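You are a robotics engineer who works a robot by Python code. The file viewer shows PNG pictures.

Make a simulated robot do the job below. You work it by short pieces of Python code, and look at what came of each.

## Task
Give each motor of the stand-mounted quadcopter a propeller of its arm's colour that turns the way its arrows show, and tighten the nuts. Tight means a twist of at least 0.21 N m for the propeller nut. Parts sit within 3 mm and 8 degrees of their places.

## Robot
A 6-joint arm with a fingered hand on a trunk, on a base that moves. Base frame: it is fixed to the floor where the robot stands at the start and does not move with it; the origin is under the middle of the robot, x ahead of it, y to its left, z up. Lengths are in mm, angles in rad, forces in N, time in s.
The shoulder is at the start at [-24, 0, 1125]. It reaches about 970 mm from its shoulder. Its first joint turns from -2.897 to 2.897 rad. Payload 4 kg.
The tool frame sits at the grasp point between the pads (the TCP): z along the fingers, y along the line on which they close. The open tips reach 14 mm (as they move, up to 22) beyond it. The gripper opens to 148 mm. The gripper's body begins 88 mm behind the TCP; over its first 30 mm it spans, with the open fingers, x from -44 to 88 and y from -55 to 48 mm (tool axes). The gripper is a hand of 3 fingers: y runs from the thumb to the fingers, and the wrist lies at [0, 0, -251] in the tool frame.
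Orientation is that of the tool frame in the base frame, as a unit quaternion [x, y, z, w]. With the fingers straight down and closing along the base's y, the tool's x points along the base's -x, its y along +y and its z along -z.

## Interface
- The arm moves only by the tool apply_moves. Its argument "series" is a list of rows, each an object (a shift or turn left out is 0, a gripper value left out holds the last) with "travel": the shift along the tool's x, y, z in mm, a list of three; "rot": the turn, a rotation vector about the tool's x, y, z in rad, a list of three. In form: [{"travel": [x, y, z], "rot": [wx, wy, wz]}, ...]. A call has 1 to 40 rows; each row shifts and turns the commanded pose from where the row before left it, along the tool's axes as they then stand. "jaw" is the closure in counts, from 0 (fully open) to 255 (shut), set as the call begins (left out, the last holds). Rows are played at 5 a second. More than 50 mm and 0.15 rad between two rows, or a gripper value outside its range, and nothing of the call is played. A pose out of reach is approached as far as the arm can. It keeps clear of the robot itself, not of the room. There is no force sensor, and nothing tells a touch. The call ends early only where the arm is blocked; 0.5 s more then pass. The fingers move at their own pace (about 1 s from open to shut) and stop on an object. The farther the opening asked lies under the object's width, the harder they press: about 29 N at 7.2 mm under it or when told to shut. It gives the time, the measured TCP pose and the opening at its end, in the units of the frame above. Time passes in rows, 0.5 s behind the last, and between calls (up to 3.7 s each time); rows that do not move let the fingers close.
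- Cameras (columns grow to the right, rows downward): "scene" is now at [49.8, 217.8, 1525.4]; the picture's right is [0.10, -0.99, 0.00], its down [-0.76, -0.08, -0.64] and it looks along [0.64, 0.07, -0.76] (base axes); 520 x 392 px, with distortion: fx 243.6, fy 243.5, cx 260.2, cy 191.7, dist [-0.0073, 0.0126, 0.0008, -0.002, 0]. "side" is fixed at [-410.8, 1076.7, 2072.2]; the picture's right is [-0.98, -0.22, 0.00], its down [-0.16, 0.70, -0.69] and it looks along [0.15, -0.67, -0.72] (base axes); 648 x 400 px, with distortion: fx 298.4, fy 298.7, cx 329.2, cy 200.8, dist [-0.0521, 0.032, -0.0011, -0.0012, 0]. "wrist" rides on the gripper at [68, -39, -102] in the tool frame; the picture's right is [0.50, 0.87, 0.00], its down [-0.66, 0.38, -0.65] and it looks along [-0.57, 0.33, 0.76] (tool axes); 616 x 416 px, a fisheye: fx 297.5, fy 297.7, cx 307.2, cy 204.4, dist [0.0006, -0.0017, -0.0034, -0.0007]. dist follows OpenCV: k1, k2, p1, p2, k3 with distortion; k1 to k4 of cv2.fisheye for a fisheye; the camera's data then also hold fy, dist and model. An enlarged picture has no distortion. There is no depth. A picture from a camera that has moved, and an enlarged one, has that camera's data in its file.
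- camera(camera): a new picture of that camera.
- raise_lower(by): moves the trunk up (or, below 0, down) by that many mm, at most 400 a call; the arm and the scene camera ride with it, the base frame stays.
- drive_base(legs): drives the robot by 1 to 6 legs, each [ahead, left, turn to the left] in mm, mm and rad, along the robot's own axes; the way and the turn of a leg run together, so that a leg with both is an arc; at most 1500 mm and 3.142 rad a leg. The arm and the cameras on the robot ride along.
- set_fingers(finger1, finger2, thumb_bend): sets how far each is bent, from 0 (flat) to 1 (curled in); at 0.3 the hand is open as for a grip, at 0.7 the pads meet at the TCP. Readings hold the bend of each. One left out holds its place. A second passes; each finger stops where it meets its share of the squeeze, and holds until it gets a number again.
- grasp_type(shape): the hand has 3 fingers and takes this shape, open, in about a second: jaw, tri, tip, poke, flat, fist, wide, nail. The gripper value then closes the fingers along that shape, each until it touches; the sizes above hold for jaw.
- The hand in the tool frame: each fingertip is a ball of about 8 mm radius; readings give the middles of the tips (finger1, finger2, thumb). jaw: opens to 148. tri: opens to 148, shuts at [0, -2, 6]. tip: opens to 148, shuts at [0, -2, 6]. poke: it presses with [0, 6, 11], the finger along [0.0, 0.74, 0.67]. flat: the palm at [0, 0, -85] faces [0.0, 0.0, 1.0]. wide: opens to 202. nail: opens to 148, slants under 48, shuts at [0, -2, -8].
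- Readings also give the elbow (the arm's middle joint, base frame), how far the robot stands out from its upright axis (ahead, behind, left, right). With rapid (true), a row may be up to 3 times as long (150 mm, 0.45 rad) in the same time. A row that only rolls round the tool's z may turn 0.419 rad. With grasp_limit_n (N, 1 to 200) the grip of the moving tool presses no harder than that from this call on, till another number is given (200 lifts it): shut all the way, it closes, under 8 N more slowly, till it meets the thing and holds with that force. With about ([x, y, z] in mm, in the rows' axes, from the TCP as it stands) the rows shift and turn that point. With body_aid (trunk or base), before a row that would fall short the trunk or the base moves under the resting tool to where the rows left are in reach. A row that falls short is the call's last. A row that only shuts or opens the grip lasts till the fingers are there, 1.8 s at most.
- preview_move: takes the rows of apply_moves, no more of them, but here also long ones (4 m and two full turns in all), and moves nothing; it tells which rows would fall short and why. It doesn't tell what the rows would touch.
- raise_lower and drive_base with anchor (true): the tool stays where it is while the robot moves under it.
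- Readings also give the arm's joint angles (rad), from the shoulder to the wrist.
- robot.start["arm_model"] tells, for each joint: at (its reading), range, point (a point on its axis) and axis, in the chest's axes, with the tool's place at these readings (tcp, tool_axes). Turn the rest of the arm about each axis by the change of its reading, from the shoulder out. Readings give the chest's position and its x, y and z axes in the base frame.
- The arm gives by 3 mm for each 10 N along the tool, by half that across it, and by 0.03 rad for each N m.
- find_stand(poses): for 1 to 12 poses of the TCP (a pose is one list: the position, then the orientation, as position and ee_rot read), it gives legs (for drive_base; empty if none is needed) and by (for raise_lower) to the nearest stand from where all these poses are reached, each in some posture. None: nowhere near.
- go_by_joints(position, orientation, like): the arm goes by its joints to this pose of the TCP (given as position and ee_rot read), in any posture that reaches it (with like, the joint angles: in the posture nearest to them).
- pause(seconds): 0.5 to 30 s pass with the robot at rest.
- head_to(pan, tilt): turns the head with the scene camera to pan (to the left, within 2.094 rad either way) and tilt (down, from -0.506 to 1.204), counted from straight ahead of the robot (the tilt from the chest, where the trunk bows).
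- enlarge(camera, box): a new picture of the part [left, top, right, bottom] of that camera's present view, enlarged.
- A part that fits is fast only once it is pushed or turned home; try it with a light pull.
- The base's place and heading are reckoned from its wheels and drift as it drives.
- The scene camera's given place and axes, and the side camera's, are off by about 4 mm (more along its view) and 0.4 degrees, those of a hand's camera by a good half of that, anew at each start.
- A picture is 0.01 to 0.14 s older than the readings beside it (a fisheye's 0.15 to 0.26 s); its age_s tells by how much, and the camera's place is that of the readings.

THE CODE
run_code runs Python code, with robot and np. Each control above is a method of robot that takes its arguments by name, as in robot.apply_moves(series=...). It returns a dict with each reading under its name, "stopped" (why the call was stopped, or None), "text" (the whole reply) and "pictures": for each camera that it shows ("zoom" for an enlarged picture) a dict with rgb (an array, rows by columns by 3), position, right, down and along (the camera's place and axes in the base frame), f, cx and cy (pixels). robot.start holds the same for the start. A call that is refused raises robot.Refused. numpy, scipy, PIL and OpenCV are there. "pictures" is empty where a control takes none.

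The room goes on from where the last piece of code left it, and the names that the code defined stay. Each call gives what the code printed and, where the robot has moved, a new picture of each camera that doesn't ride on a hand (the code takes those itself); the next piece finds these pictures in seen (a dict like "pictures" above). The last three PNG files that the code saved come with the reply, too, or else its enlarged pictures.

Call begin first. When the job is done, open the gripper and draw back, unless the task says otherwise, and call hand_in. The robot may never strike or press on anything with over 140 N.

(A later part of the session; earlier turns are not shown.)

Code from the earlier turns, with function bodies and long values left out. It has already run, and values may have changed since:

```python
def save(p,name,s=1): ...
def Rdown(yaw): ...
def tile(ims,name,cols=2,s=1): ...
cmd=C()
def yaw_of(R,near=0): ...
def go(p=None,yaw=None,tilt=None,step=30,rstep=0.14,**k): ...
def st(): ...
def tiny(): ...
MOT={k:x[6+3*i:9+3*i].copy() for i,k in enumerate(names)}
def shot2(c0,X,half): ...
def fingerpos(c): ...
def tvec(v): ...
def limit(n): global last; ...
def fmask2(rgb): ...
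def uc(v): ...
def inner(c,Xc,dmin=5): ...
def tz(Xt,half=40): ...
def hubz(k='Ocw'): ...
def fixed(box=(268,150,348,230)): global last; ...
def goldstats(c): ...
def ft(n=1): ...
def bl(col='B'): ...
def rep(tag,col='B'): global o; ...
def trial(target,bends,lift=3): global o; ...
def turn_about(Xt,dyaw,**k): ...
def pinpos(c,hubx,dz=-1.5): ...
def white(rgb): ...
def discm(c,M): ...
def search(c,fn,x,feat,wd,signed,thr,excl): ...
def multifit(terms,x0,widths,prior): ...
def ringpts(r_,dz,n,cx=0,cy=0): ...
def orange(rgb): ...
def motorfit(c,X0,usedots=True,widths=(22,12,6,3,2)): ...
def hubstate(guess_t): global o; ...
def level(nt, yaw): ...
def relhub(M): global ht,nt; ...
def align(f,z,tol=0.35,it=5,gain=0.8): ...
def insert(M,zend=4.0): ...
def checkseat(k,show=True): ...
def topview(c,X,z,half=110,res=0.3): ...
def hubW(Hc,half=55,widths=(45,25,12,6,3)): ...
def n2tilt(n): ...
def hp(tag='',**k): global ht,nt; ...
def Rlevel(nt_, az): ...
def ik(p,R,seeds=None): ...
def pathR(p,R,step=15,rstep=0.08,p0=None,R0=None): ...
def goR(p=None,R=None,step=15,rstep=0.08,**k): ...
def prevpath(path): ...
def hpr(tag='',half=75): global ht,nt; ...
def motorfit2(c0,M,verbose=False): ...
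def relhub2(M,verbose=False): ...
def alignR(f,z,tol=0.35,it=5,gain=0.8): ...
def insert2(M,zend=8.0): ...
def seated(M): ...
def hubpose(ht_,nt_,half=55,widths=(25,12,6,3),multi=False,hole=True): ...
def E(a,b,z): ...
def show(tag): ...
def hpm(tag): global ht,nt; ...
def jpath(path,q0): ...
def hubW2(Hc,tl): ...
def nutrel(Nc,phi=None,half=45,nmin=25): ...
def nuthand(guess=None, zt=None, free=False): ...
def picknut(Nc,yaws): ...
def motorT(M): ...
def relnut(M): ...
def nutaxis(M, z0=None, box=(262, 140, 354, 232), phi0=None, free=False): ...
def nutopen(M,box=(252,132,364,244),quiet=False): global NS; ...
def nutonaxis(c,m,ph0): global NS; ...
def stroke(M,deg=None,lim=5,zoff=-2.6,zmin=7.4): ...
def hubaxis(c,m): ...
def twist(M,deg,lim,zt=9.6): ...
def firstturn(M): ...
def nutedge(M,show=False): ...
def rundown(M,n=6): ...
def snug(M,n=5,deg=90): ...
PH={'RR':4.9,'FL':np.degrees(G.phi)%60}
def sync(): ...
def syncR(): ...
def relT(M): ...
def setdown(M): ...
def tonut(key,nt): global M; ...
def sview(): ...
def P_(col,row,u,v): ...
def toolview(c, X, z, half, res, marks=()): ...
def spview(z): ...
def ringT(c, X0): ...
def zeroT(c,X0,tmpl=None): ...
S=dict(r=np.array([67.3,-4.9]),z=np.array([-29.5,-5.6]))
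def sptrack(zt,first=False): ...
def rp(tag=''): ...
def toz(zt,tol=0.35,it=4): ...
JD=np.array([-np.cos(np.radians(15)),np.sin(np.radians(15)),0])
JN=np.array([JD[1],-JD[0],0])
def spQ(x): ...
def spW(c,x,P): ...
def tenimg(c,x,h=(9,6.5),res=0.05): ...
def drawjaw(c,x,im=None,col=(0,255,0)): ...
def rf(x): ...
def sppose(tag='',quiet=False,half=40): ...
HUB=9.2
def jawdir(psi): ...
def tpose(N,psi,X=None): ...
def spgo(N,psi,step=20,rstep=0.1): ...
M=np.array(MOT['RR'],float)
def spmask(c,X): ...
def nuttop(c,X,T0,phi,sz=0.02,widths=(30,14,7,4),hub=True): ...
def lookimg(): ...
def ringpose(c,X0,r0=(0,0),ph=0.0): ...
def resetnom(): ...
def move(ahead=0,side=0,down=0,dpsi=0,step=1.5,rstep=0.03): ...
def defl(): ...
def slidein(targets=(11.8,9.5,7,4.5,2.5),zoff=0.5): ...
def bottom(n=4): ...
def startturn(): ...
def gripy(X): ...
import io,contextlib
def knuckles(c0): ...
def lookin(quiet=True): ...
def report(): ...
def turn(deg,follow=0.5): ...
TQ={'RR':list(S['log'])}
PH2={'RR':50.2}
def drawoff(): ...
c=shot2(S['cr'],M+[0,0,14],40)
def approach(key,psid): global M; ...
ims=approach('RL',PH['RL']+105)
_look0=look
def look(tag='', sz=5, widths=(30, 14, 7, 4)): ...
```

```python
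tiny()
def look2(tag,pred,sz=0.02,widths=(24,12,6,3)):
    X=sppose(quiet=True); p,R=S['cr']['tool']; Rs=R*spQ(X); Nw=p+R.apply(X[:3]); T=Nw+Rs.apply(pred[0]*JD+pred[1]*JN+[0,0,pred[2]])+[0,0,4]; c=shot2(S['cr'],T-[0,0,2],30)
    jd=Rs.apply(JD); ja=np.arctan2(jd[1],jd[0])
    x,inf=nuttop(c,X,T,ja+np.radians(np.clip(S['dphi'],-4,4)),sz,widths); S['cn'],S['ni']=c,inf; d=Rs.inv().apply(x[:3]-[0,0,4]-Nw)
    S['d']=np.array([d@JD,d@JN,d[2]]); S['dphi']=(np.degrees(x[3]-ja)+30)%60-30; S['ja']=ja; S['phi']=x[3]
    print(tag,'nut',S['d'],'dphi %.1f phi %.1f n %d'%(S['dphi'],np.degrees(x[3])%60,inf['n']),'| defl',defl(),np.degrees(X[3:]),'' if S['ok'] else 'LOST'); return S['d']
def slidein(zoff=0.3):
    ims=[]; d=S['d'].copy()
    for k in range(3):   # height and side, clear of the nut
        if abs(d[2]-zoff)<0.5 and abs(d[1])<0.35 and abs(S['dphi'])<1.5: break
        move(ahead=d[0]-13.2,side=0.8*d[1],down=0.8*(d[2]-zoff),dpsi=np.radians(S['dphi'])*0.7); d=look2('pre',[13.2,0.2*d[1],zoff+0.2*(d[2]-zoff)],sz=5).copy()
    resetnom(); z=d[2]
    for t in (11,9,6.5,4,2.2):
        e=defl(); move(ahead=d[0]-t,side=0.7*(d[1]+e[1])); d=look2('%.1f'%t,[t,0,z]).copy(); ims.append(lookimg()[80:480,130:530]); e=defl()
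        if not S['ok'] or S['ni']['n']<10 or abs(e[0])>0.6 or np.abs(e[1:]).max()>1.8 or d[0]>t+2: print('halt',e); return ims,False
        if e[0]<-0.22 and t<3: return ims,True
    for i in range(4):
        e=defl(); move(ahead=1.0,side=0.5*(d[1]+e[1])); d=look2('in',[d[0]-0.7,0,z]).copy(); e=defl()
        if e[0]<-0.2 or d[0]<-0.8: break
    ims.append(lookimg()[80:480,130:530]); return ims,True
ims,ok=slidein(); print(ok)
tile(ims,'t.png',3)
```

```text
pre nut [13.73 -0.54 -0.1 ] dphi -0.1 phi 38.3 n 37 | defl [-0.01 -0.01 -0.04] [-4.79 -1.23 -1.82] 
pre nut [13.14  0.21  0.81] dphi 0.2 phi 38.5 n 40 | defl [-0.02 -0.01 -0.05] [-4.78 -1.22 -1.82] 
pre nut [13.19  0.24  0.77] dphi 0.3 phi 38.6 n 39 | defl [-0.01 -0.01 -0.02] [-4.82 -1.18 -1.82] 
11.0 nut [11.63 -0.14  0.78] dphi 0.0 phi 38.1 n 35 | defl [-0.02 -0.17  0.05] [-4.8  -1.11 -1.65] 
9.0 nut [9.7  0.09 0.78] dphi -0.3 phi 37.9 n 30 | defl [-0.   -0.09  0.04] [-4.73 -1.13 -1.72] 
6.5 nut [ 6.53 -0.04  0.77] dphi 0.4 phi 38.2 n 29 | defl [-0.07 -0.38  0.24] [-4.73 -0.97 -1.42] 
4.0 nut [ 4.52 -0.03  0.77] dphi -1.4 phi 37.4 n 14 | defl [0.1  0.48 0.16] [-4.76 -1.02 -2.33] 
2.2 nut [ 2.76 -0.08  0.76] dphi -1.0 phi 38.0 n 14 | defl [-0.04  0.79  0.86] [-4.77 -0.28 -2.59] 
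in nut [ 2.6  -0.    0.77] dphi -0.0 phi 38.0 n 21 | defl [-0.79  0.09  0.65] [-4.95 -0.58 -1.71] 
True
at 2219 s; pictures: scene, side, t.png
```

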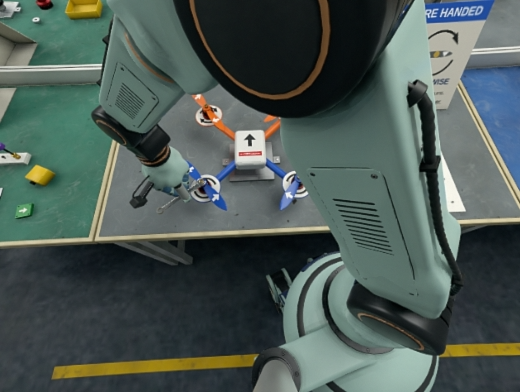

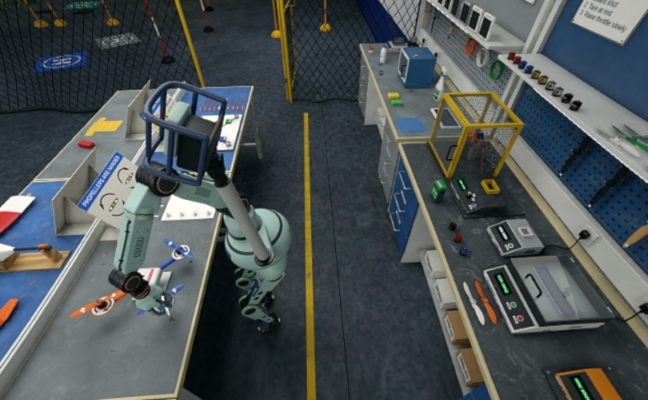

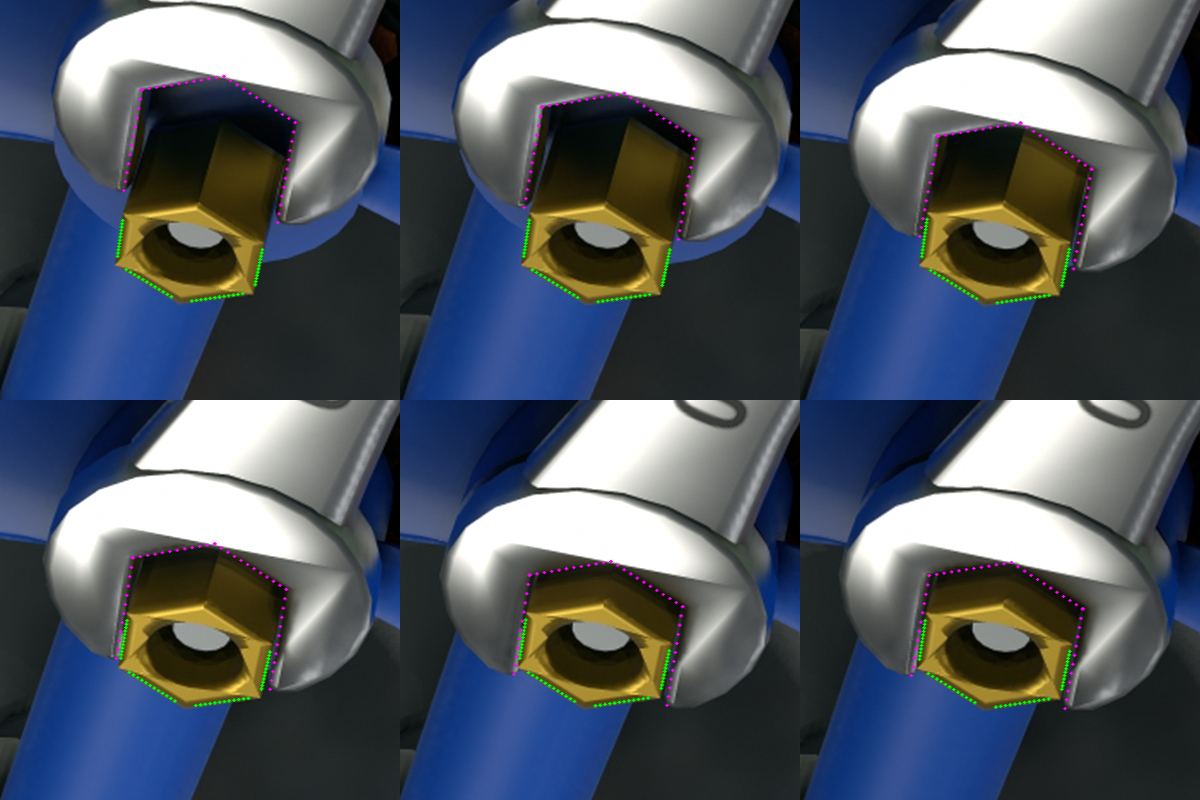

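```python
tiny()
def lookin(quiet=True):
    with contextlib.redirect_stdout(io.StringIO()): return look2('',[2.75,0,0.85],widths=(20,10,5,3))
def startturn():
    Rs=Rdown(S['psi']-np.pi); d=S['d']; S['piv']=cmd.p+cmd.R.apply(S['P'][:3])+Rs.apply(2.8*JD); S['turn']=0; S['log']=[]; S['phi0']=S['phi']
    S['e0']=S['cr']['tool'][0]-cmd.p
def tighten(n=14,stop=2.1):
    ims=[]
    for i in range(n):
        r=turn(2); ims.append(lookimg()[80:480,130:530])
        if not S['ok'] or abs(r['X'][3]-S['X0'][3])>0.06 or r['d'][0]>4.3 or r['dphi']>7: print('check'); break
        L=S['log']
        if defl()[1]-L[0]['jy']>stop or r['gy']-L[0]['gy']<-0.85: break
    return ims
_rep0=report
def report():
    r=_rep0(); r['jy']=defl()[1]; return r
move(ahead=-0.9,down=0.4); lookin(); startturn(); report(); ims=tighten()
tile(ims[-6:],'t.png',3)
```

```text
turn 0.0 phi 38.2 dphi -0.0 n20 | d [ 2.7 -0. ] | grip dy 0.01 jaw [-0.42 -0.07 -0.41] rpy [-4.7 -1.7 -1.6] | lag 0.1 | th [ -3.33 -25.96] f1 [18.75 11.35] 
turn 2.0 phi 37.8 dphi 1.8 n24 | d [ 2.8 -0.1] | grip dy -0.01 jaw [-0.2  -0.32 -0.58] rpy [-4.9 -1.8 -1.4] | lag 1.3 | th [ -3.32 -25.97] f1 [18.66 11.35] 
turn 4.0 phi 37.6 dphi 3.2 n24 | d [ 2.8 -0.1] | grip dy -0.05 jaw [-0.34  0.03 -0.01] rpy [-5.3 -1.2 -1.8] | lag 1.4 | th [ -3.31 -26.  ] f1 [18.72 11.26] 
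turn 6.0 phi 36.2 dphi 3.7 n21 | d [ 2.7 -0.1] | grip dy -0.12 jaw [-0.41  0.13 -0.32] rpy [-5.4 -1.6 -2. ] | lag 0.6 | th [ -3.31 -26.04] f1 [18.75 11.19] 
turn 8.0 phi 33.3 dphi 3.5 n21 | d [ 2.7 -0. ] | grip dy -0.24 jaw [-0.59 -0.63 -0.47] rpy [-5.5 -1.7 -1.3] | lag 1.3 | th [ -3.31 -26.09] f1 [18.7  11.14] 
turn 10.0 phi 31.8 dphi 3.3 n21 | d [2.5 0.4] | grip dy -0.26 jaw [-0.49 -0.19 -0.58] rpy [-5.6 -1.8 -1.8] | lag 0.8 | th [ -3.31 -26.1 ] f1 [18.71 11.09] 
turn 12.0 phi 29.7 dphi 3.3 n24 | d [2.4 0.4] | grip dy -0.31 jaw [-0.55 -0.15 -0.31] rpy [-5.6 -1.5 -1.9] | lag 2.6 | th [ -3.33 -26.11] f1 [18.72 11.04] 
turn 14.0 phi 27.4 dphi 3.3 n22 | d [2.5 0.3] | grip dy -0.39 jaw [-0.66 -0.62 -0.26] rpy [-5.8 -1.5 -1.4] | lag 0.0 | th [ -3.33 -26.15] f1 [18.68 11.  ] 
turn 16.0 phi 26.1 dphi 4.0 n19 | d [ 2.2 -0.2] | grip dy -0.40 jaw [-0.59 -0.35 -0.01] rpy [-5.6 -1.3 -1.7] | lag 0.7 | th [ -3.32 -26.17] f1 [18.69 10.97] 
turn 18.0 phi 25.1 dphi 3.8 n17 | d [ 2.2 -0.2] | grip dy -0.47 jaw [-0.55  0.47 -0.35] rpy [-5.6 -1.6 -2.7] | lag 2.8 | th [ -3.31 -26.22] f1 [18.75 10.86] 
turn 20.0 phi 21.3 dphi 2.2 n18 | d [ 2.2 -0.2] | grip dy -0.72 jaw [-0.64  0.2  -0.4 ] rpy [-5.7 -1.6 -2.7] | lag 1.3 | th [ -3.29 -26.51] f1 [18.77 10.66] 
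turn 22.0 phi 18.9 dphi 1.7 n20 | d [ 2.2 -0.1] | grip dy -0.94 jaw [-0.52 -0.08 -0.64] rpy [-5.7 -1.9 -2.6] | lag 1.2 | th [ -3.27 -26.71] f1 [18.59 10.49]
at 2234 s; pictures: scene, side, t.png
```

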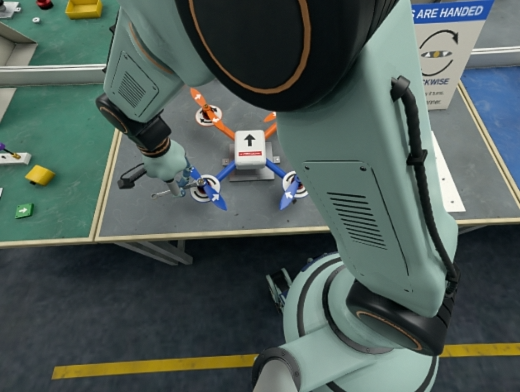

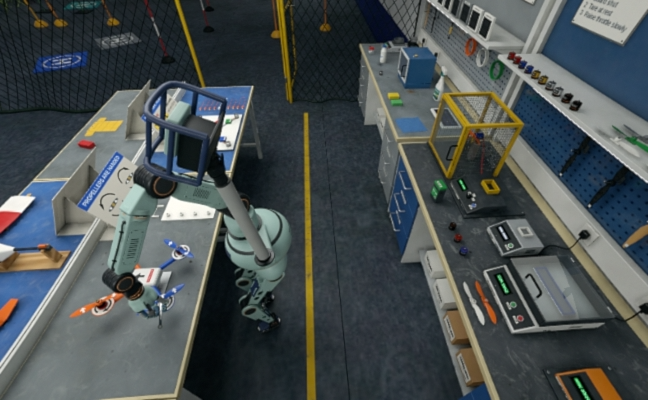

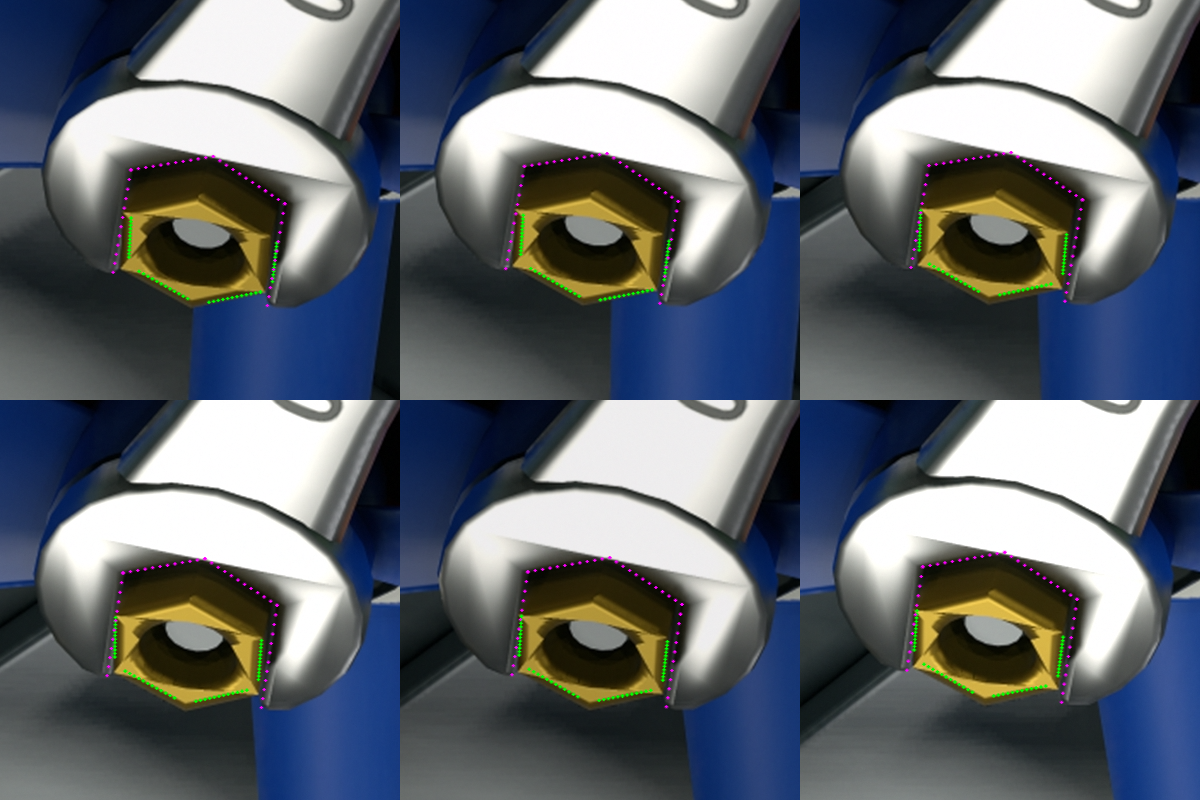

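```python
tiny()
S['dphi']=3.5
for i in range(12):
    r=turn(-0.6); print('      jaw angle %.2f'%np.degrees(S['ja']))
    if len(S['log'])>4 and i>3 and abs(S['log'][-1]['gy']-S['log'][-4]['gy'])<0.03: break
save(lookimg(),'t.png')
```

```text
turn 21.4 phi 20.0 dphi 2.7 n15 | d [ 2.2 -0.1] | grip dy -0.89 jaw [-0.65 -0.31  0.  ] rpy [-5.3 -1.3 -2.3] | lag 0.3 | th [ -3.28 -26.66] f1 [18.61 10.55] 
      jaw angle -42.70
turn 20.8 phi 21.5 dphi 4.2 n18 | d [ 2.2 -0.1] | grip dy -0.87 jaw [-0.72 -0.67 -0.26] rpy [-5.4 -1.5 -1.9] | lag -0.1 | th [ -3.28 -26.63] f1 [18.58 10.6 ] 
      jaw angle -42.62
turn 20.2 phi 21.5 dphi 4.1 n19 | d [ 2.1 -0.1] | grip dy -0.85 jaw [-0.81 -1.04 -0.54] rpy [-5.5 -1.8 -1.4] | lag 0.9 | th [ -3.28 -26.62] f1 [18.56 10.64] 
      jaw angle -42.59
turn 19.6 phi 21.4 dphi 3.5 n19 | d [ 2.2 -0.1] | grip dy -0.68 jaw [-0.99 -1.01 -0.39] rpy [-5.6 -1.6 -1.2] | lag -0.5 | th [ -3.3  -26.52] f1 [18.59 10.76] 
      jaw angle -42.14
turn 19.0 phi 21.1 dphi 3.1 n17 | d [ 2.3 -0.1] | grip dy -0.66 jaw [-1.09 -1.43 -0.18] rpy [-5.5 -1.4 -0.7] | lag -0.1 | th [ -3.31 -26.5 ] f1 [18.56 10.82] 
      jaw angle -41.94
turn 18.4 phi 21.7 dphi 3.4 n19 | d [ 2.2 -0.1] | grip dy -0.60 jaw [-1.14 -1.49  0.34] rpy [-5.4 -0.9 -0.6] | lag -0.7 | th [ -3.31 -26.46] f1 [18.55 10.87] 
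      jaw angle -41.69
turn 17.8 phi 21.8 dphi 2.7 n18 | d [ 2.2 -0.1] | grip dy -0.50 jaw [-1.   -1.34  0.94] rpy [-5.3 -0.3 -0.7] | lag -1.0 | th [ -3.34 -26.39] f1 [18.52 10.95] 
      jaw angle -40.84
turn 17.2 phi 21.1 dphi 1.0 n18 | d [ 2.2 -0.1] | grip dy -0.46 jaw [-0.81 -0.79  0.56] rpy [-5.2 -0.6 -1.3] | lag -0.0 | th [ -3.35 -26.38] f1 [18.54 10.94] 
      jaw angle -39.87
turn 16.6 phi 20.9 dphi 0.1 n22 | d [ 2.2 -0.1] | grip dy -0.44 jaw [-0.99 -1.11  0.06] rpy [-5.2 -1.2 -0.9] | lag -0.6 | th [ -3.35 -26.38] f1 [18.55 10.94] 
      jaw angle -39.25
turn 16.0 phi 21.6 dphi 0.2 n21 | d [ 2.3 -0.1] | grip dy -0.45 jaw [-0.8  -0.68  0.64] rpy [-5.2 -0.5 -1.4] | lag 0.2 | th [ -3.36 -26.36] f1 [18.55 10.93] 
      jaw angle -38.60
turn 15.4 phi 21.5 dphi -1.2 n21 | d [ 2.2 -0.1] | grip dy -0.40 jaw [-0.72 -0.44  0.34] rpy [-5.2 -0.9 -1.6] | lag -0.1 | th [ -3.36 -26.36] f1 [18.57 10.92] 
      jaw angle -37.35
turn 14.8 phi 21.3 dphi -1.8 n20 | d [ 2.3 -0. ] | grip dy -0.44 jaw [-0.82 -0.43  1.2 ] rpy [-5.2  0.1 -1.6] | lag 1.1 | th [ -3.35 -26.36] f1 [18.59 10.91] 
      jaw angle -36.95
at 2245 s; pictures: scene, side, t.png
```

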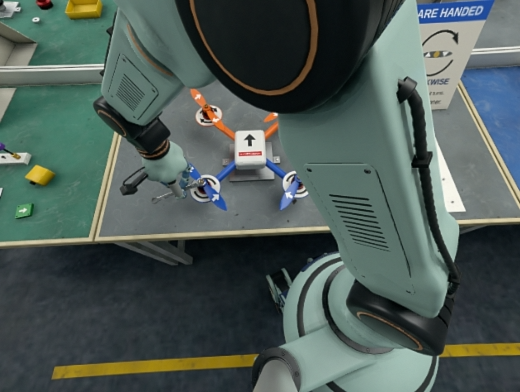

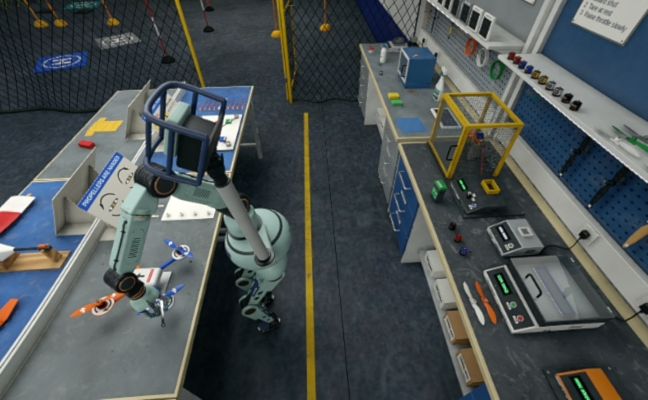

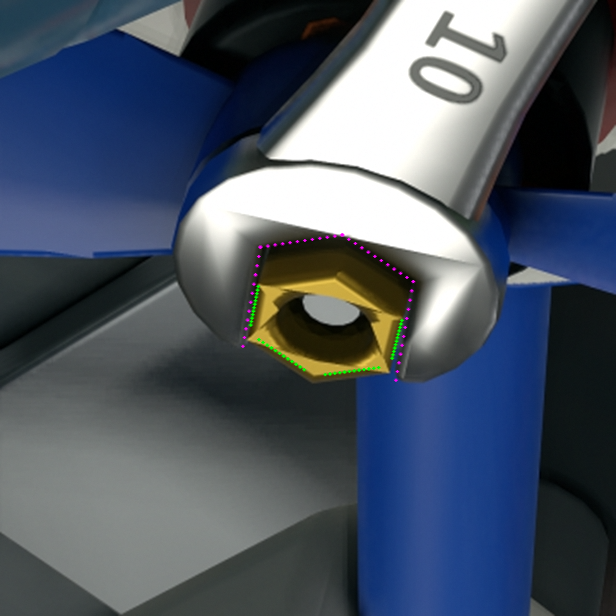

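```python
tiny()
RL1=list(S['log'])
def nutT(X): return X[:3]+spQ(X).apply(2.8*JD)
def report():
    d=lookin(); p,R=S['cr']['tool']; X=S['P']; e=R.inv().apply(p-cmd.p-S['e0']); K=knuckles(S['cr'])
    if 'Nw' not in S: S['Nw']=cmd.p+R.apply(nutT(X))
    lg=R.inv().apply(cmd.p-(S['Nw']-R.apply(nutT(X)))); rv=(cmd.R.inv()*R).as_rotvec()*1000
    row=dict(t=S['turn'],nut=np.degrees(S['phi'])%60,dphi=S['dphi'],gy=gripy(X)-gripy(S['X0']),lag=-e[1],lg=lg,X=X.copy(),d=d.copy(),K=K,ja=np.degrees(S['ja']),jy=defl()[1],rv=rv); S['log'].append(row)
    print('turn %4.1f jaw %.1f dphi %.1f n%d d%s| dy %.2f jaw%s rpy%s| lag cam %s read %.1f rot%s| th%.2f f1%s %s'%(row['t'],row['ja'],row['dphi'],S['ni']['n'],np.round(d[:2],1),row['gy'],np.round(defl(),1),np.round(np.degrees(X[3:]),1),np.round(lg,1),row['lag'],np.round(rv),K[0,1],np.round(K[1,:2],2),'' if S['ok'] else 'LOST'))
    return row
S.pop('Nw',None); report(); limit(17); robot.pause(seconds=1.5); report()
resetnom(); lookin(); startturn(); S.pop('Nw',None); report(); ims=[]
for i in range(14):
    r=turn(1.5); ims.append(lookimg()[80:480,130:530])
    if not S['ok'] or abs(r['X'][3]-S['X0'][3])>0.06 or r['d'][0]>4.3 or r['dphi']>7 or r['gy']<-1.1 or r['lg'][1]>2.6: print('check'); break
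tile(ims[-3:],'t.png',3)
```

```text
turn 14.8 jaw -36.9 dphi -1.7 n19 d[ 2.2 -0.1]| dy -0.40 jaw[-0.8 -0.4  1.1] rpy[-5.2 -0.1 -1.7]| lag cam [0. 0. 0.] read 1.1 rot[ 0. -2.  1.]| th-26.36 f1[18.6  10.91] 
turn 14.8 jaw -37.1 dphi -1.3 n20 d[ 2.3 -0.1]| dy -0.22 jaw[-0.8 -0.3  1.2] rpy[-5.4  0.1 -1.5]| lag cam [-0.  0.  0.] read 1.1 rot[ 0. -3.  1.]| th-25.92 f1[18.5  10.99] 
turn  0.0 jaw -37.1 dphi -0.9 n20 d[ 2.3 -0.1]| dy 0.00 jaw[0. 0. 0.] rpy[-5.5  0.2 -1.5]| lag cam [0. 0. 0.] read -0.0 rot[ 0. -3.  1.]| th-25.93 f1[18.5  10.99] 
turn  1.5 jaw -38.8 dphi 0.1 n16 d[ 2.2 -0.1]| dy 0.01 jaw[-0.1 -0.3 -0.7] rpy[-5.5 -0.6 -1.1]| lag cam [ 0.  -0.2 -0.7] read -1.0 rot[-1. -2. -0.]| th-25.93 f1[18.47 11.02] 
turn  3.0 jaw -40.2 dphi 1.9 n18 d[ 2.2 -0.1]| dy -0.02 jaw[ 0.1 -0.1 -0.2] rpy[-5.6 -0.1 -1.5]| lag cam [-0.1 -0.2 -0.1] read -0.6 rot[-0. -0.  4.]| th-25.94 f1[18.44 11.01] 
turn  4.5 jaw -41.4 dphi 2.7 n18 d[ 2.2 -0.2]| dy -0.04 jaw[-0.1 -0.1 -0.6] rpy[-5.5 -0.5 -1.3]| lag cam [ 0.1  0.1 -0.6] read 0.5 rot[ 0. -1. -4.]| th-25.95 f1[18.48 11.  ] 
turn  6.0 jaw -42.1 dphi 4.0 n17 d[ 2.2 -0.2]| dy -0.15 jaw[-0.1  0.8 -0.5] rpy[-5.6 -0.4 -2.5]| lag cam [ 0.3  0.7 -0.7] read 0.6 rot[ 3. -4.  2.]| th-26.03 f1[18.65 10.82] 
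turn  7.5 jaw -42.6 dphi -14.2 n4 d[ 2.6 -1. ]| dy -0.53 jaw[0.  1.2 0.3] rpy[-5.1  0.3 -3.4]| lag cam [0.3 1.4 0. ] read 1.7 rot[ 1. -6. -1.]| th-26.30 f1[18.73 10.47] 
turn  9.0 jaw -43.3 dphi 3.8 n30 d[ 2.6 -0.7]| dy -0.77 jaw[ 0.1  1.7 -0.5] rpy[-5.5 -0.4 -4.2]| lag cam [ 0.4  1.8 -0.8] read 1.6 rot[ 4. -7. -0.]| th-26.48 f1[18.8  10.24] 
turn 10.5 jaw -43.9 dphi 1.9 n15 d[ 2.2 -0.1]| dy -0.78 jaw[ 0.   2.3 -0.2] rpy[-5.4 -0.2 -4.9]| lag cam [ 0.6  2.6 -0.7] read 2.3 rot[ 2. -9. -3.]| th-26.52 f1[18.9  10.12] 
check
at 2258 s; pictures: scene, side, t.png
```

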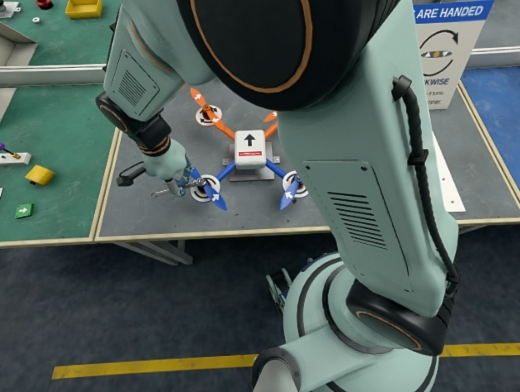

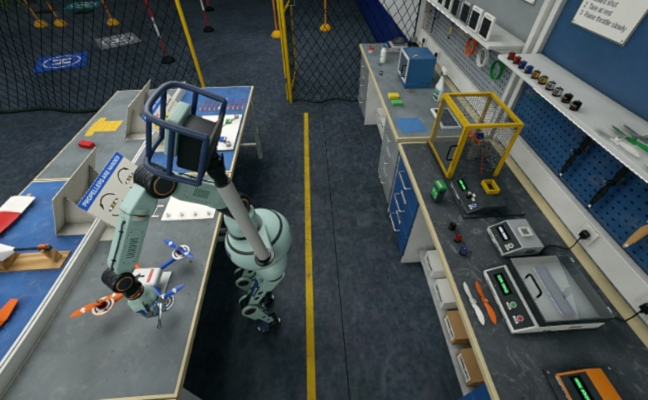

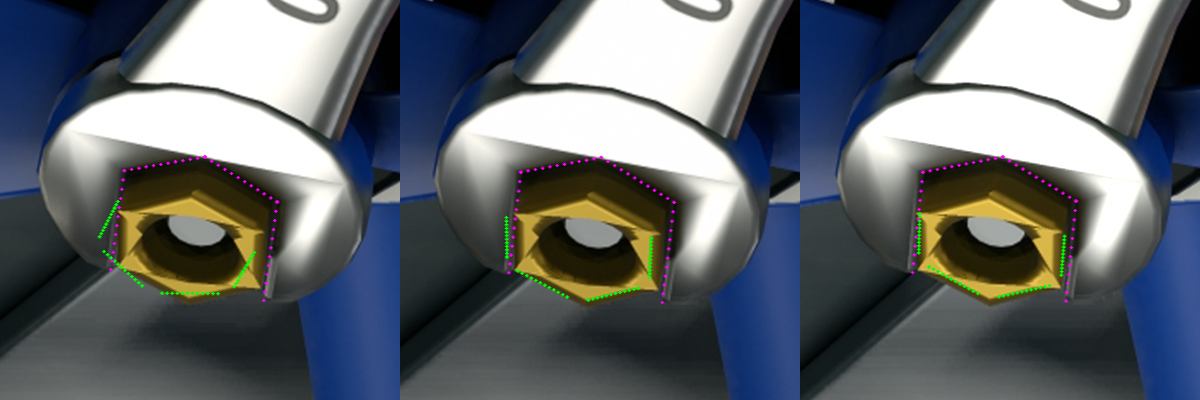

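```python
tiny()
def unload():
    S['dphi']=3.5
    for i in range(14):
        S['dphi']=float(np.clip(S['dphi'],-1,4)); r=turn(-1)
        if not S['ok']: break
        if i>1 and S['ni']['n']>=12 and -3<r['dphi']<0.9: break
unload(); print('phi',np.degrees(S['phi'])%60)
a=lookimg(); TQ['RL']=list(S['log']); PH2['RL']=np.degrees(S['phi'])%60
save(a,'t.png')
```

```text
turn  9.5 jaw -43.9 dphi 4.5 n21 d[ 2.5 -0.7]| dy -0.77 jaw[ 0.1  1.7 -0.2] rpy[-5.3 -0.2 -4.2]| lag cam [ 0.4  1.8 -0.4] read 2.3 rot[ 3. -5.  1.]| th-26.49 f1[18.83 10.21] 
turn  8.5 jaw -43.6 dphi 3.8 n29 d[ 2.6 -0.7]| dy -0.66 jaw[ 0.1  1.1 -0.4] rpy[-5.5 -0.4 -3.4]| lag cam [ 0.3  1.2 -0.6] read 0.8 rot[ 3. -4.  0.]| th-26.41 f1[18.77 10.36] 
turn  7.5 jaw -43.4 dphi 4.0 n19 d[ 2.3 -0.2]| dy -0.63 jaw[-0.4  0.5  0.3] rpy[-5.1  0.4 -2.6]| lag cam [ 0.5  0.5 -0. ] read 1.6 rot[-4. -9.  1.]| th-26.37 f1[18.8  10.42] 
turn  6.5 jaw -43.0 dphi 3.2 n28 d[ 2.6 -0.7]| dy -0.27 jaw[-0.4  0.4 -0. ] rpy[-5.2  0.1 -2.1]| lag cam [ 0.5  0.3 -0.3] read -0.2 rot[-2. -7.  2.]| th-26.12 f1[18.86 10.76] 
turn  5.5 jaw -42.6 dphi 2.8 n18 d[ 2.2 -0.1]| dy -0.17 jaw[-0.5  0.1  0.6] rpy[-5.1  0.7 -1.7]| lag cam [ 0.5 -0.1  0.4] read 0.6 rot[-3. -6.  4.]| th-26.05 f1[18.86 10.87] 
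turn  4.5 jaw -42.4 dphi 3.1 n17 d[ 1.9 -0.7]| dy -0.14 jaw[-0.3 -0.6  0.4] rpy[-5.2  0.5 -0.9]| lag cam [ 0.2 -0.8  0.1] read -2.1 rot[-2. -6.  4.]| th-26.02 f1[18.74 10.98] 
turn  3.5 jaw -41.1 dphi 1.7 n23 d[ 2.6 -0.7]| dy -0.08 jaw[-0.3 -0.2  0.1] rpy[-5.5  0.4 -1.3]| lag cam [ 0.2 -0.5 -0.1] read 0.0 rot[-2. -7.  7.]| th-25.99 f1[18.76 10.98] 
turn  2.5 jaw -40.0 dphi 0.4 n18 d[ 2.2 -0.1]| dy -0.11 jaw[-0.5 -0.4  0.6] rpy[-5.4  0.8 -1. ]| lag cam [ 0.3 -0.4  0.4] read 1.0 rot[-3. -5. -1.]| th-25.99 f1[18.78 10.99] 
phi 20.457962036192384
at 2265 s; pictures: scene, side, t.png
```

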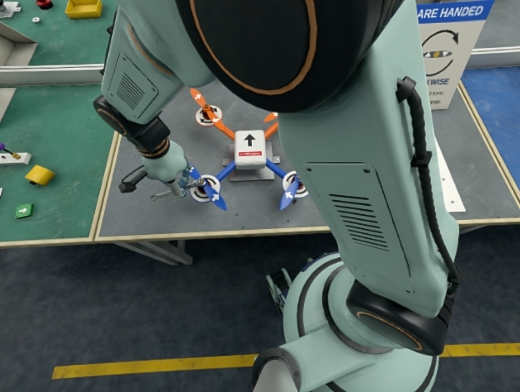

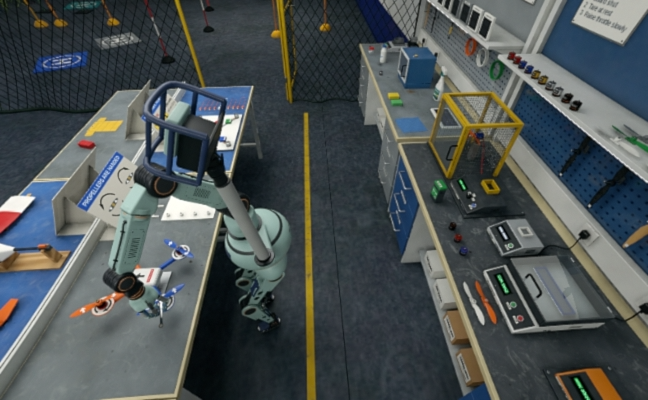

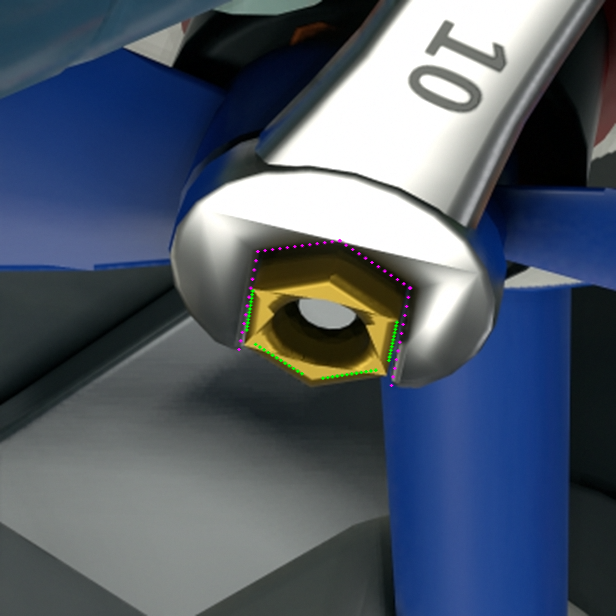

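```python
tiny()
limit(14); robot.pause(seconds=1); S['dphi']=0
drawoff()
def approach(key,psid):
    global M
    M=np.array(MOT[key],float); psi=np.radians(psid); resetnom()
    go(np.r_[cmd.p[:2],995],step=15)
    spgo(M+[0,0,60]-18*jawdir(psi),psi,step=25); robot.pause(seconds=0.5); sppose('over'); resetnom()
    p,R=S['cr']['tool']; print('sync',p-cmd.p); cmd.p=np.array(p); cmd.R=R; cmd.yaw=yaw_of(R,cmd.yaw)
    S['T']=M+[0,0,HUB+8+0.8]; S['phi']=np.radians(PH[key]); S['dphi']=0
    spgo(M+[0,0,19]-20*jawdir(psi),psi,step=8); st(); d=look('19',sz=0.02,widths=(45,25,12,6,4)); a=lookimg(); d=look2('  free',d,sz=5); assert S['ni']['n']>=18 and S['ok']
    resetnom(); return [a,lookimg()]
ims=approach('FL',PH['FL']+105)
tile(ims+[S['cr']['w']['rgb']],'t.png',3)
```

```text
off 2 [ 0.55 -0.05 -0.11] [-5.5   0.49 -0.85]
   off 3 [ 0.56 -0.01 -0.93] [-5.47 -0.37 -0.91]
   off 3 [ 0.67  0.53 -0.56] [-5.42  0.06 -1.48]
   off 4 [ 0.54 -0.09  0.14] [-5.49  0.8  -0.78]
   off 5 [ 0.8   1.12 -0.59] [-5.42 -0.03 -2.09]
clear jaw [-52.1   -4.61   5.13] roll,pitch,yaw [-5.4  -0.   -2.08] n 141 q 0.99 OK
over jaw [-52.01  -4.63   5.15] roll,pitch,yaw [-5.22 -0.01 -2.02] n 143 q 0.98 OK
sync [ 1.68 -0.79  3.18]
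p [585.2 821.8 953.7] yaw -1.013 err [ 0.76 -0.41 -0.69] mrad [-4.1 -1.7 -0.5] open 9.1 q6 0.396 chest z 1128.7
19 nut ahead,side,below [18.    1.08  4.17] dphi -0.2 phi 18.7 jaw -41.1 n 38 | hand [-52.01  -4.58   5.11] [-5.23 -0.08 -2.03] tilt 0.4 
  free nut [18.36  1.09  4.44] dphi 0.1 phi 19.0 n 38 | defl [ 0.01  0.05 -0.02] [-5.21 -0.02 -2.04]
at 2283 s; pictures: scene, side, t.png
```

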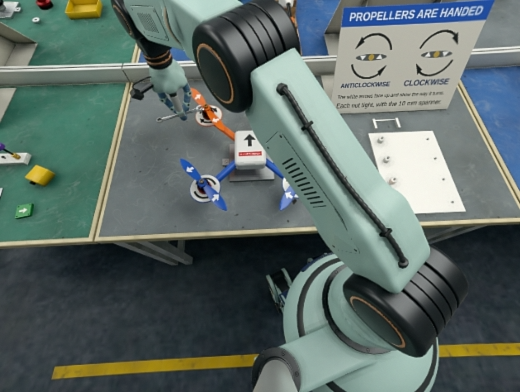

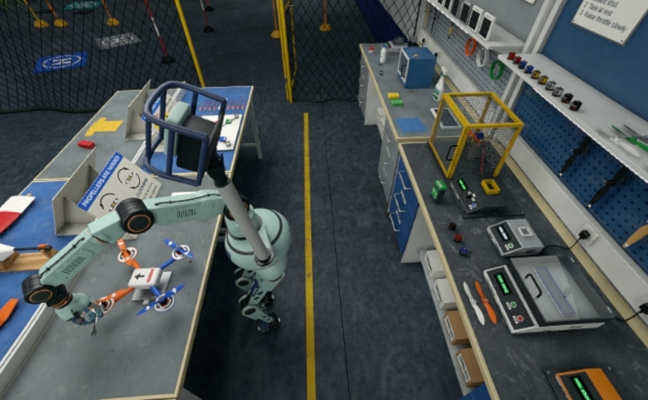

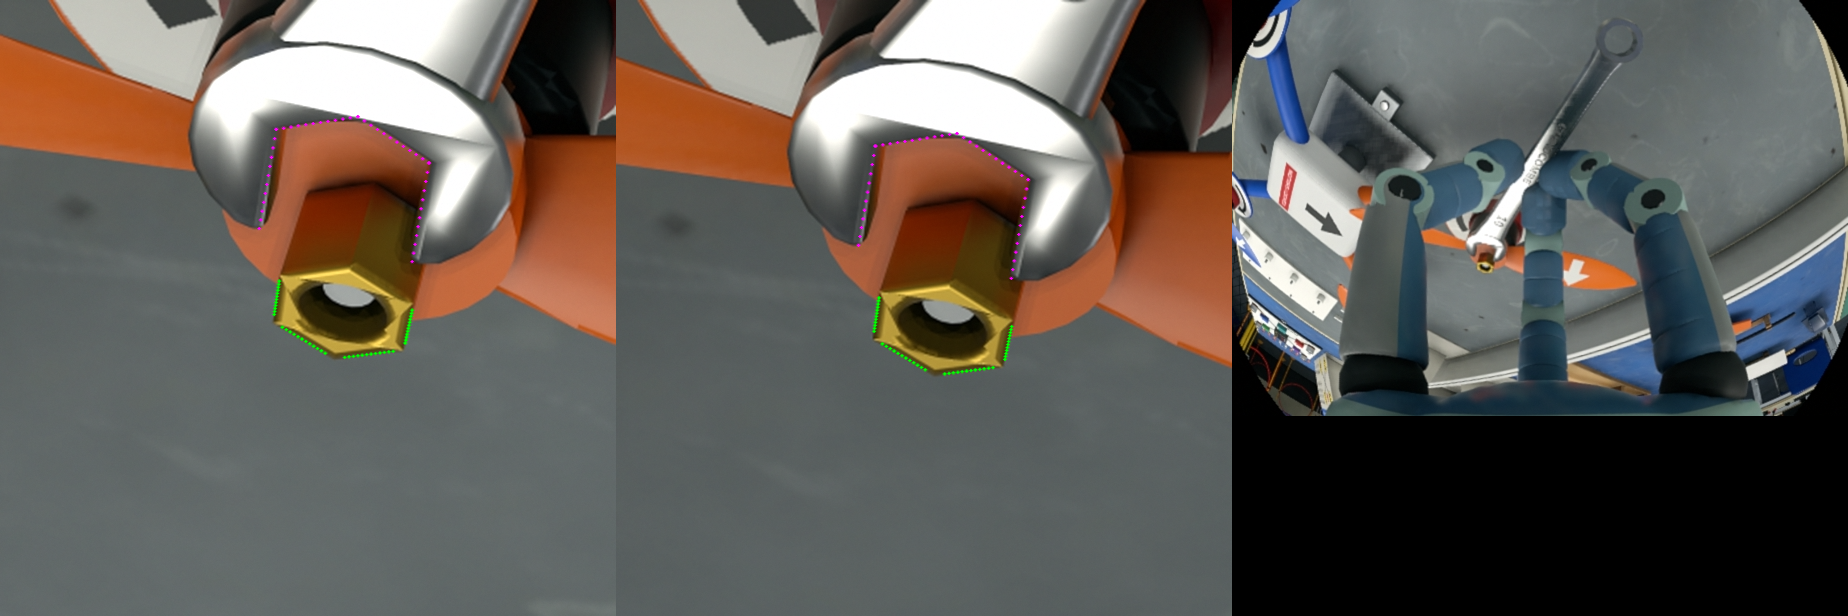

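```python
tiny()
def slidein(zoff=0.4):
    ims=[]; d=S['d'].copy()
    move(ahead=d[0]-15.5,side=d[1],down=d[2]-1.0,dpsi=np.radians(S['dphi'])*0.7); d=look2('pre0',[15.5,0,1.0],sz=5,widths=(35,18,8,4)).copy(); assert S['ni']['n']>=18
    for k in range(4):   # height and side, clear of the nut
        if k and abs(d[2]-zoff)<0.6 and abs(d[1])<0.4 and abs(S['dphi'])<1.5: break
        move(ahead=0.8*(d[0]-13.2),side=0.7*d[1],down=0.7*(d[2]-zoff),dpsi=np.radians(S['dphi'])*0.5); d=look2('pre',[13.2,0.2*d[1],zoff+0.2*(d[2]-zoff)],sz=5).copy(); assert S['ni']['n']>=18
    resetnom(); z=d[2]
    for t in (11,9,6.5,4.5,3.0):
        e=defl(); move(ahead=d[0]-t,side=0.7*(d[1]+e[1])); d=look2('%.1f'%t,[t,0,z]).copy(); ims.append(lookimg()[80:480,130:530]); e=defl()
        if not S['ok'] or S['ni']['n']<10 or abs(e[0])>0.6 or np.abs(e[1:]).max()>1.8 or d[0]>t+2: print('halt',e); return ims,False
        if e[0]<-0.22 and t<5: return ims,True
    for i in range(3):
        e=defl(); d0=d[0]; move(ahead=0.7,side=0.5*(d[1]+e[1])); d=look2('in',[d[0]-0.4,0,z]).copy(); e=defl()
        if e[0]<-0.12 or d[0]<0.5: break
    ims.append(lookimg()[80:480,130:530]); return ims,True
ims,ok=slidein(); print(ok)
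tile(ims,'t.png',3)
```

```text
pre0 nut [15.37  1.26  1.37] dphi 0.0 phi 19.1 n 42 | defl [-0.01  0.    0.02] [-5.23  0.04 -2.04] 
pre nut [12.22  0.91  0.13] dphi -0.5 phi 18.5 n 28 | defl [-0.01 -0.   -0.01] [-5.15 -0.03 -2.03] 
pre nut [13.42  0.37  0.34] dphi -0.1 phi 18.8 n 28 | defl [-0.02 -0.08 -0.05] [-5.29 -0.14 -1.96] 
11.0 nut [12.09 -0.25  0.33] dphi 0.3 phi 19.2 n 37 | defl [0.   0.   0.01] [-5.33 -0.13 -1.97] 
9.0 nut [ 9.6  -0.07  0.33] dphi 0.2 phi 19.1 n 36 | defl [ 0.   -0.01  0.02] [-5.34 -0.11 -1.93] 
6.5 nut [ 6.63 -0.    0.34] dphi 1.1 phi 19.4 n 28 | defl [-0.09 -0.54 -0.03] [-5.34 -0.21 -1.37] 
4.5 nut [4.13 0.04 0.34] dphi 0.2 phi 19.3 n 20 | defl [ 0.03  0.21 -0.05] [-5.28 -0.18 -2.12] 
3.0 nut [ 3.93 -0.53  0.34] dphi -1.0 phi 18.0 n 14 | defl [0.02 0.16 0.03] [-5.14 -0.02 -2.13] 
in nut [ 3.07 -0.11  0.34] dphi -0.1 phi 19.0 n 21 | defl [0.02 0.16 0.04] [-5.13 -0.   -2.13] 
in nut [ 2.37 -0.13  0.34] dphi -0.0 phi 19.1 n 23 | defl [0.02 0.16 0.04] [-5.24  0.01 -2.13] 
in nut [1.17 0.15 0.34] dphi -0.4 phi 19.0 n 19 | defl [0.08 0.45 0.07] [-5.23 -0.02 -2.43] 
True
at 2295 s; pictures: scene, side, t.png
```

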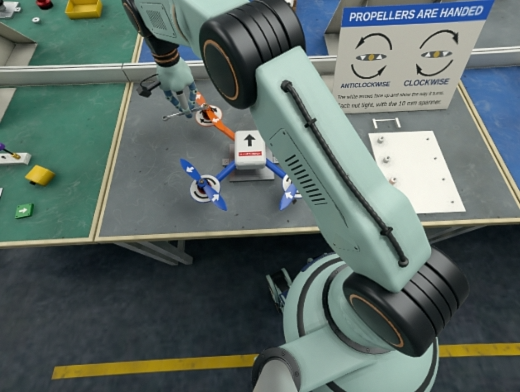

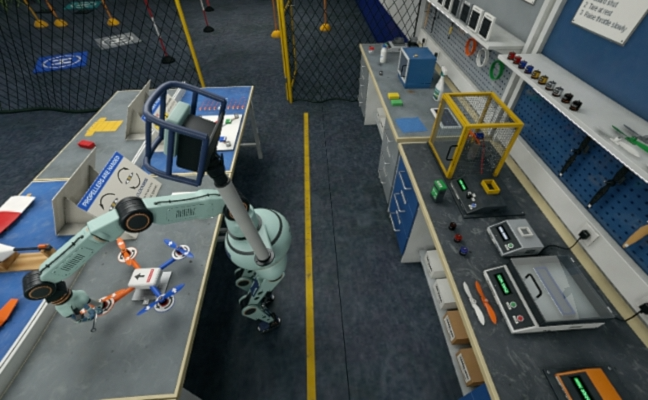

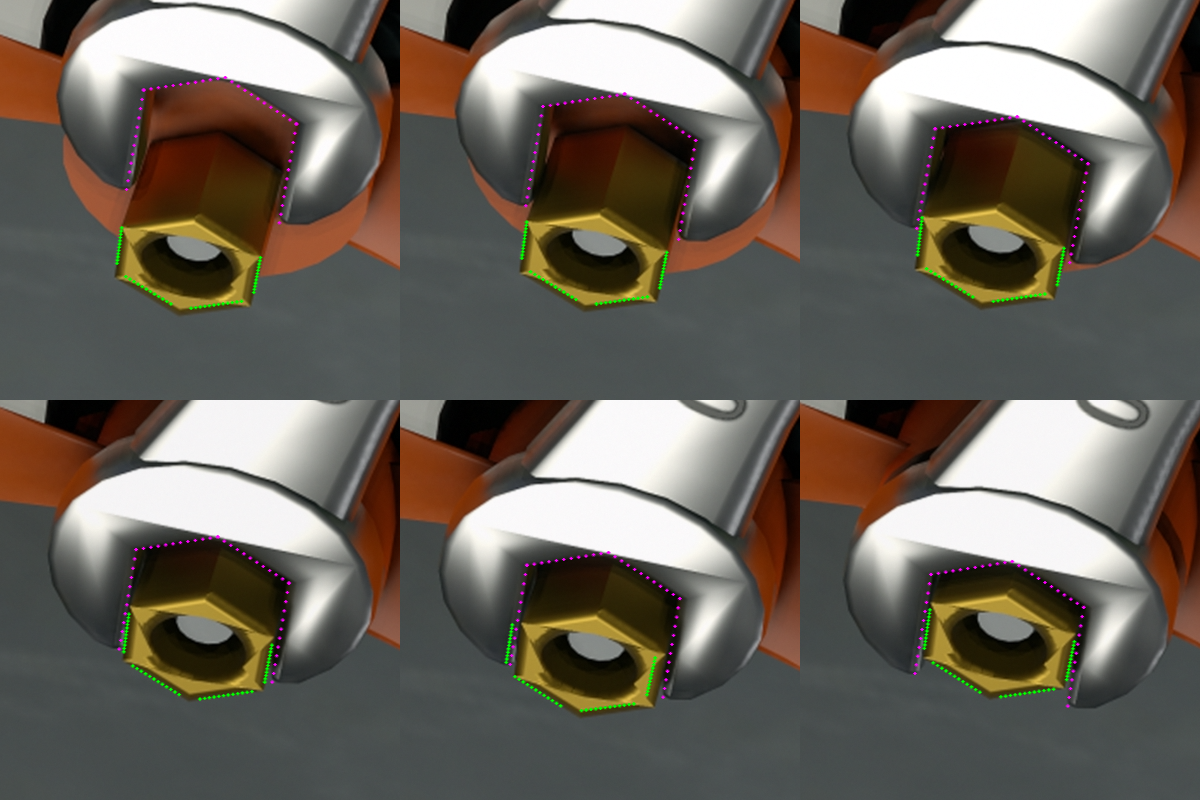

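```python
tiny()
d=S['d'].copy(); z=d[2]
for i in range(3):
    e=defl(); move(ahead=0.6,side=0.5*(d[1]+e[1])); d=look2('in',[d[0]-0.3,0,z]).copy(); e=defl()
    if e[0]<-0.1: break
S['seat']=d.copy()
def lookin(quiet=True):
    with contextlib.redirect_stdout(io.StringIO()): return look2('',[S['seat'][0],0,S['seat'][2]],widths=(20,10,5,3))
def nutT(X): return X[:3]+spQ(X).apply(0.4*JD)
def startturn():
    resetnom(); Rs=Rdown(S['psi']-np.pi); S['piv']=cmd.p+cmd.R.apply(nutT(S['P'])); S['turn']=0; S['log']=[]; S['phi0']=S['phi']; S['e0']=S['cr']['tool'][0]-cmd.p; S.pop('Nw',None)
def tighten(n=16,dy=-0.8):
    ims=[]; report()
    for i in range(n):
        S['dphi']=float(np.clip(S['dphi']+1,0,4)); r=turn(2 if S['log'][-1]['gy']>-0.45 else 1.3); ims.append(lookimg()[80:480,130:530])
        if not S['ok'] or abs(r['X'][3]-S['X0'][3])>0.06 or (S['ni']['n']>=12 and r['d'][0]>S['seat'][0]+2.5): print('check'); break
        if r['gy']<dy or r['lg'][1]>3.3: break
    return ims
limit(17); robot.pause(seconds=1.5); lookin(); startturn(); ims=tighten()
tile(ims[-3:],'t.png',3)
```

```text
in nut [0.74 0.04 0.34] dphi 0.3 phi 19.0 n 20 | defl [-0.09 -0.21 -0.12] [-5.27 -0.3  -1.71] 
in nut [0.06 0.02 0.34] dphi 0.9 phi 19.3 n 14 | defl [-0.56 -0.3  -0.34] [-5.27 -0.47 -1.45] 
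turn  0.0 jaw -41.6 dphi 1.7 n20 d[0. 0.]| dy 0.01 jaw[ 0. -0. -0.] rpy[-5.4 -0.4 -1.5]| lag cam [0. 0. 0.] read -0.0 rot[ 1.  1. -1.]| th-25.72 f1[18.92 11.3 ] 
turn  2.0 jaw -43.0 dphi 1.9 n16 d[0. 0.]| dy 0.01 jaw[ 0.2  0.4 -0.3] rpy[-5.6 -0.8 -1.9]| lag cam [-0.1  0.5 -0.3] read 1.3 rot[ 0.  0. -3.]| th-25.72 f1[18.91 11.29] 
turn  4.0 jaw -45.3 dphi 3.5 n18 d[ 0.1 -0. ]| dy -0.15 jaw[-0.2  0.1 -0.1] rpy[-5.8 -0.4 -1.6]| lag cam [ 0.2  0.1 -0. ] read -0.6 rot[ 1.  2. -3.]| th-25.81 f1[18.98 11.2 ] 
turn  6.0 jaw -46.3 dphi 4.0 n17 d[ 0.1 -0. ]| dy -0.14 jaw[0.2 0.8 0. ] rpy[-5.7 -0.5 -2.5]| lag cam [0.  1.1 0.1] read 1.3 rot[-0.  3. -6.]| th-25.81 f1[19.   11.14] 
turn  8.0 jaw -48.2 dphi 3.7 n18 d[ 0.1 -0. ]| dy -0.19 jaw[ 0.3  0.7 -0.6] rpy[-6.  -1.  -2.6]| lag cam [-0.1  1.  -0.5] read 1.2 rot[ 1.  2. -6.]| th-25.84 f1[18.98 11.1 ] 
turn 10.0 jaw -50.0 dphi 2.4 n16 d[ 0.5 -0.6]| dy -0.20 jaw[ 0.4  1.  -0.7] rpy[-6.  -1.1 -2.9]| lag cam [-0.2  1.2 -0.7] read 1.4 rot[ 2.  1. -3.]| th-25.86 f1[18.97 11.07] 
turn 12.0 jaw -52.1 dphi -14.2 n5 d[ 0.6 -0.3]| dy -0.27 jaw[0.6 1.  0.1] rpy[-6.  -0.4 -2.9]| lag cam [-0.3  1.1  0.2] read 1.5 rot[ 1.  3. -2.]| th-25.89 f1[18.92 11.06] 
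turn 14.0 jaw -53.8 dphi -18.5 n8 d[ 0.3 -1. ]| dy -0.30 jaw[0.5 1.  0.1] rpy[-6.  -0.4 -3. ]| lag cam [-0.2  1.3  0.1] read 1.6 rot[ 3.  2. -6.]| th-25.93 f1[18.94 11.  ] 
turn 16.0 jaw -55.5 dphi -15.3 n6 d[ 0.3 -1.1]| dy -0.36 jaw[ 0.3  1.3 -0.1] rpy[-6.1 -0.6 -3.4]| lag cam [0.  1.5 0. ] read 2.3 rot[ 4.  4. -5.]| th-25.95 f1[19.02 10.93] 
turn 18.0 jaw -57.6 dphi -17.2 n7 d[-0.5 -1.1]| dy -0.45 jaw[0.3 1.3 0.6] rpy[-6.1  0.1 -3.4]| lag cam [0.  1.4 0.5] read 2.0 rot[ 6.  1. -3.]| th-26.03 f1[19.02 10.89] 
turn 20.0 jaw -58.9 dphi -11.7 n11 d[-0.4 -1. ]| dy -0.50 jaw[ 0.3  1.6 -0. ] rpy[-6.1 -0.4 -3.9]| lag cam [0.1 1.9 0.1] read 2.0 rot[ 6.  3. -6.]| th-26.09 f1[19.07 10.81] 
turn 21.3 jaw -59.9 dphi -11.6 n7 d[ 0.6 -1.2]| dy -0.58 jaw[0.3 1.9 0.3] rpy[-6.  -0.2 -4.3]| lag cam [0.2 2.1 0.1] read 2.7 rot[ 6. -2. -5.]| th-26.18 f1[19.13 10.71] 
turn 22.6 jaw -61.4 dphi 5.9 n18 d[0. 0.]| dy -0.64 jaw[0.3 2.  0.5] rpy[-5.6  0.  -4.4]| lag cam [0.2 1.9 0.6] read 1.4 rot[-2.  3.  1.]| th-26.22 f1[19.13 10.67] 
turn 23.9 jaw -62.1 dphi -20.0 n4 d[0.4 0. ]| dy -0.70 jaw[0.3 2.2 0.5] rpy[-5.7  0.  -4.7]| lag cam [0.3 2.4 0.6] read 3.2 rot[-1.  2. -5.]| th-26.30 f1[19.17 10.58] 
turn 25.2 jaw -63.3 dphi 4.1 n17 d[-0.3 -0.5]| dy -0.85 jaw[0.2 2.2 0.4] rpy[-5.8 -0.1 -4.9]| lag cam [0.3 2.3 0.3] read 2.0 rot[ 3. -1. -3.]| th-26.43 f1[19.22 10.45]
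at 2317 s; pictures: scene, side, t.png
```

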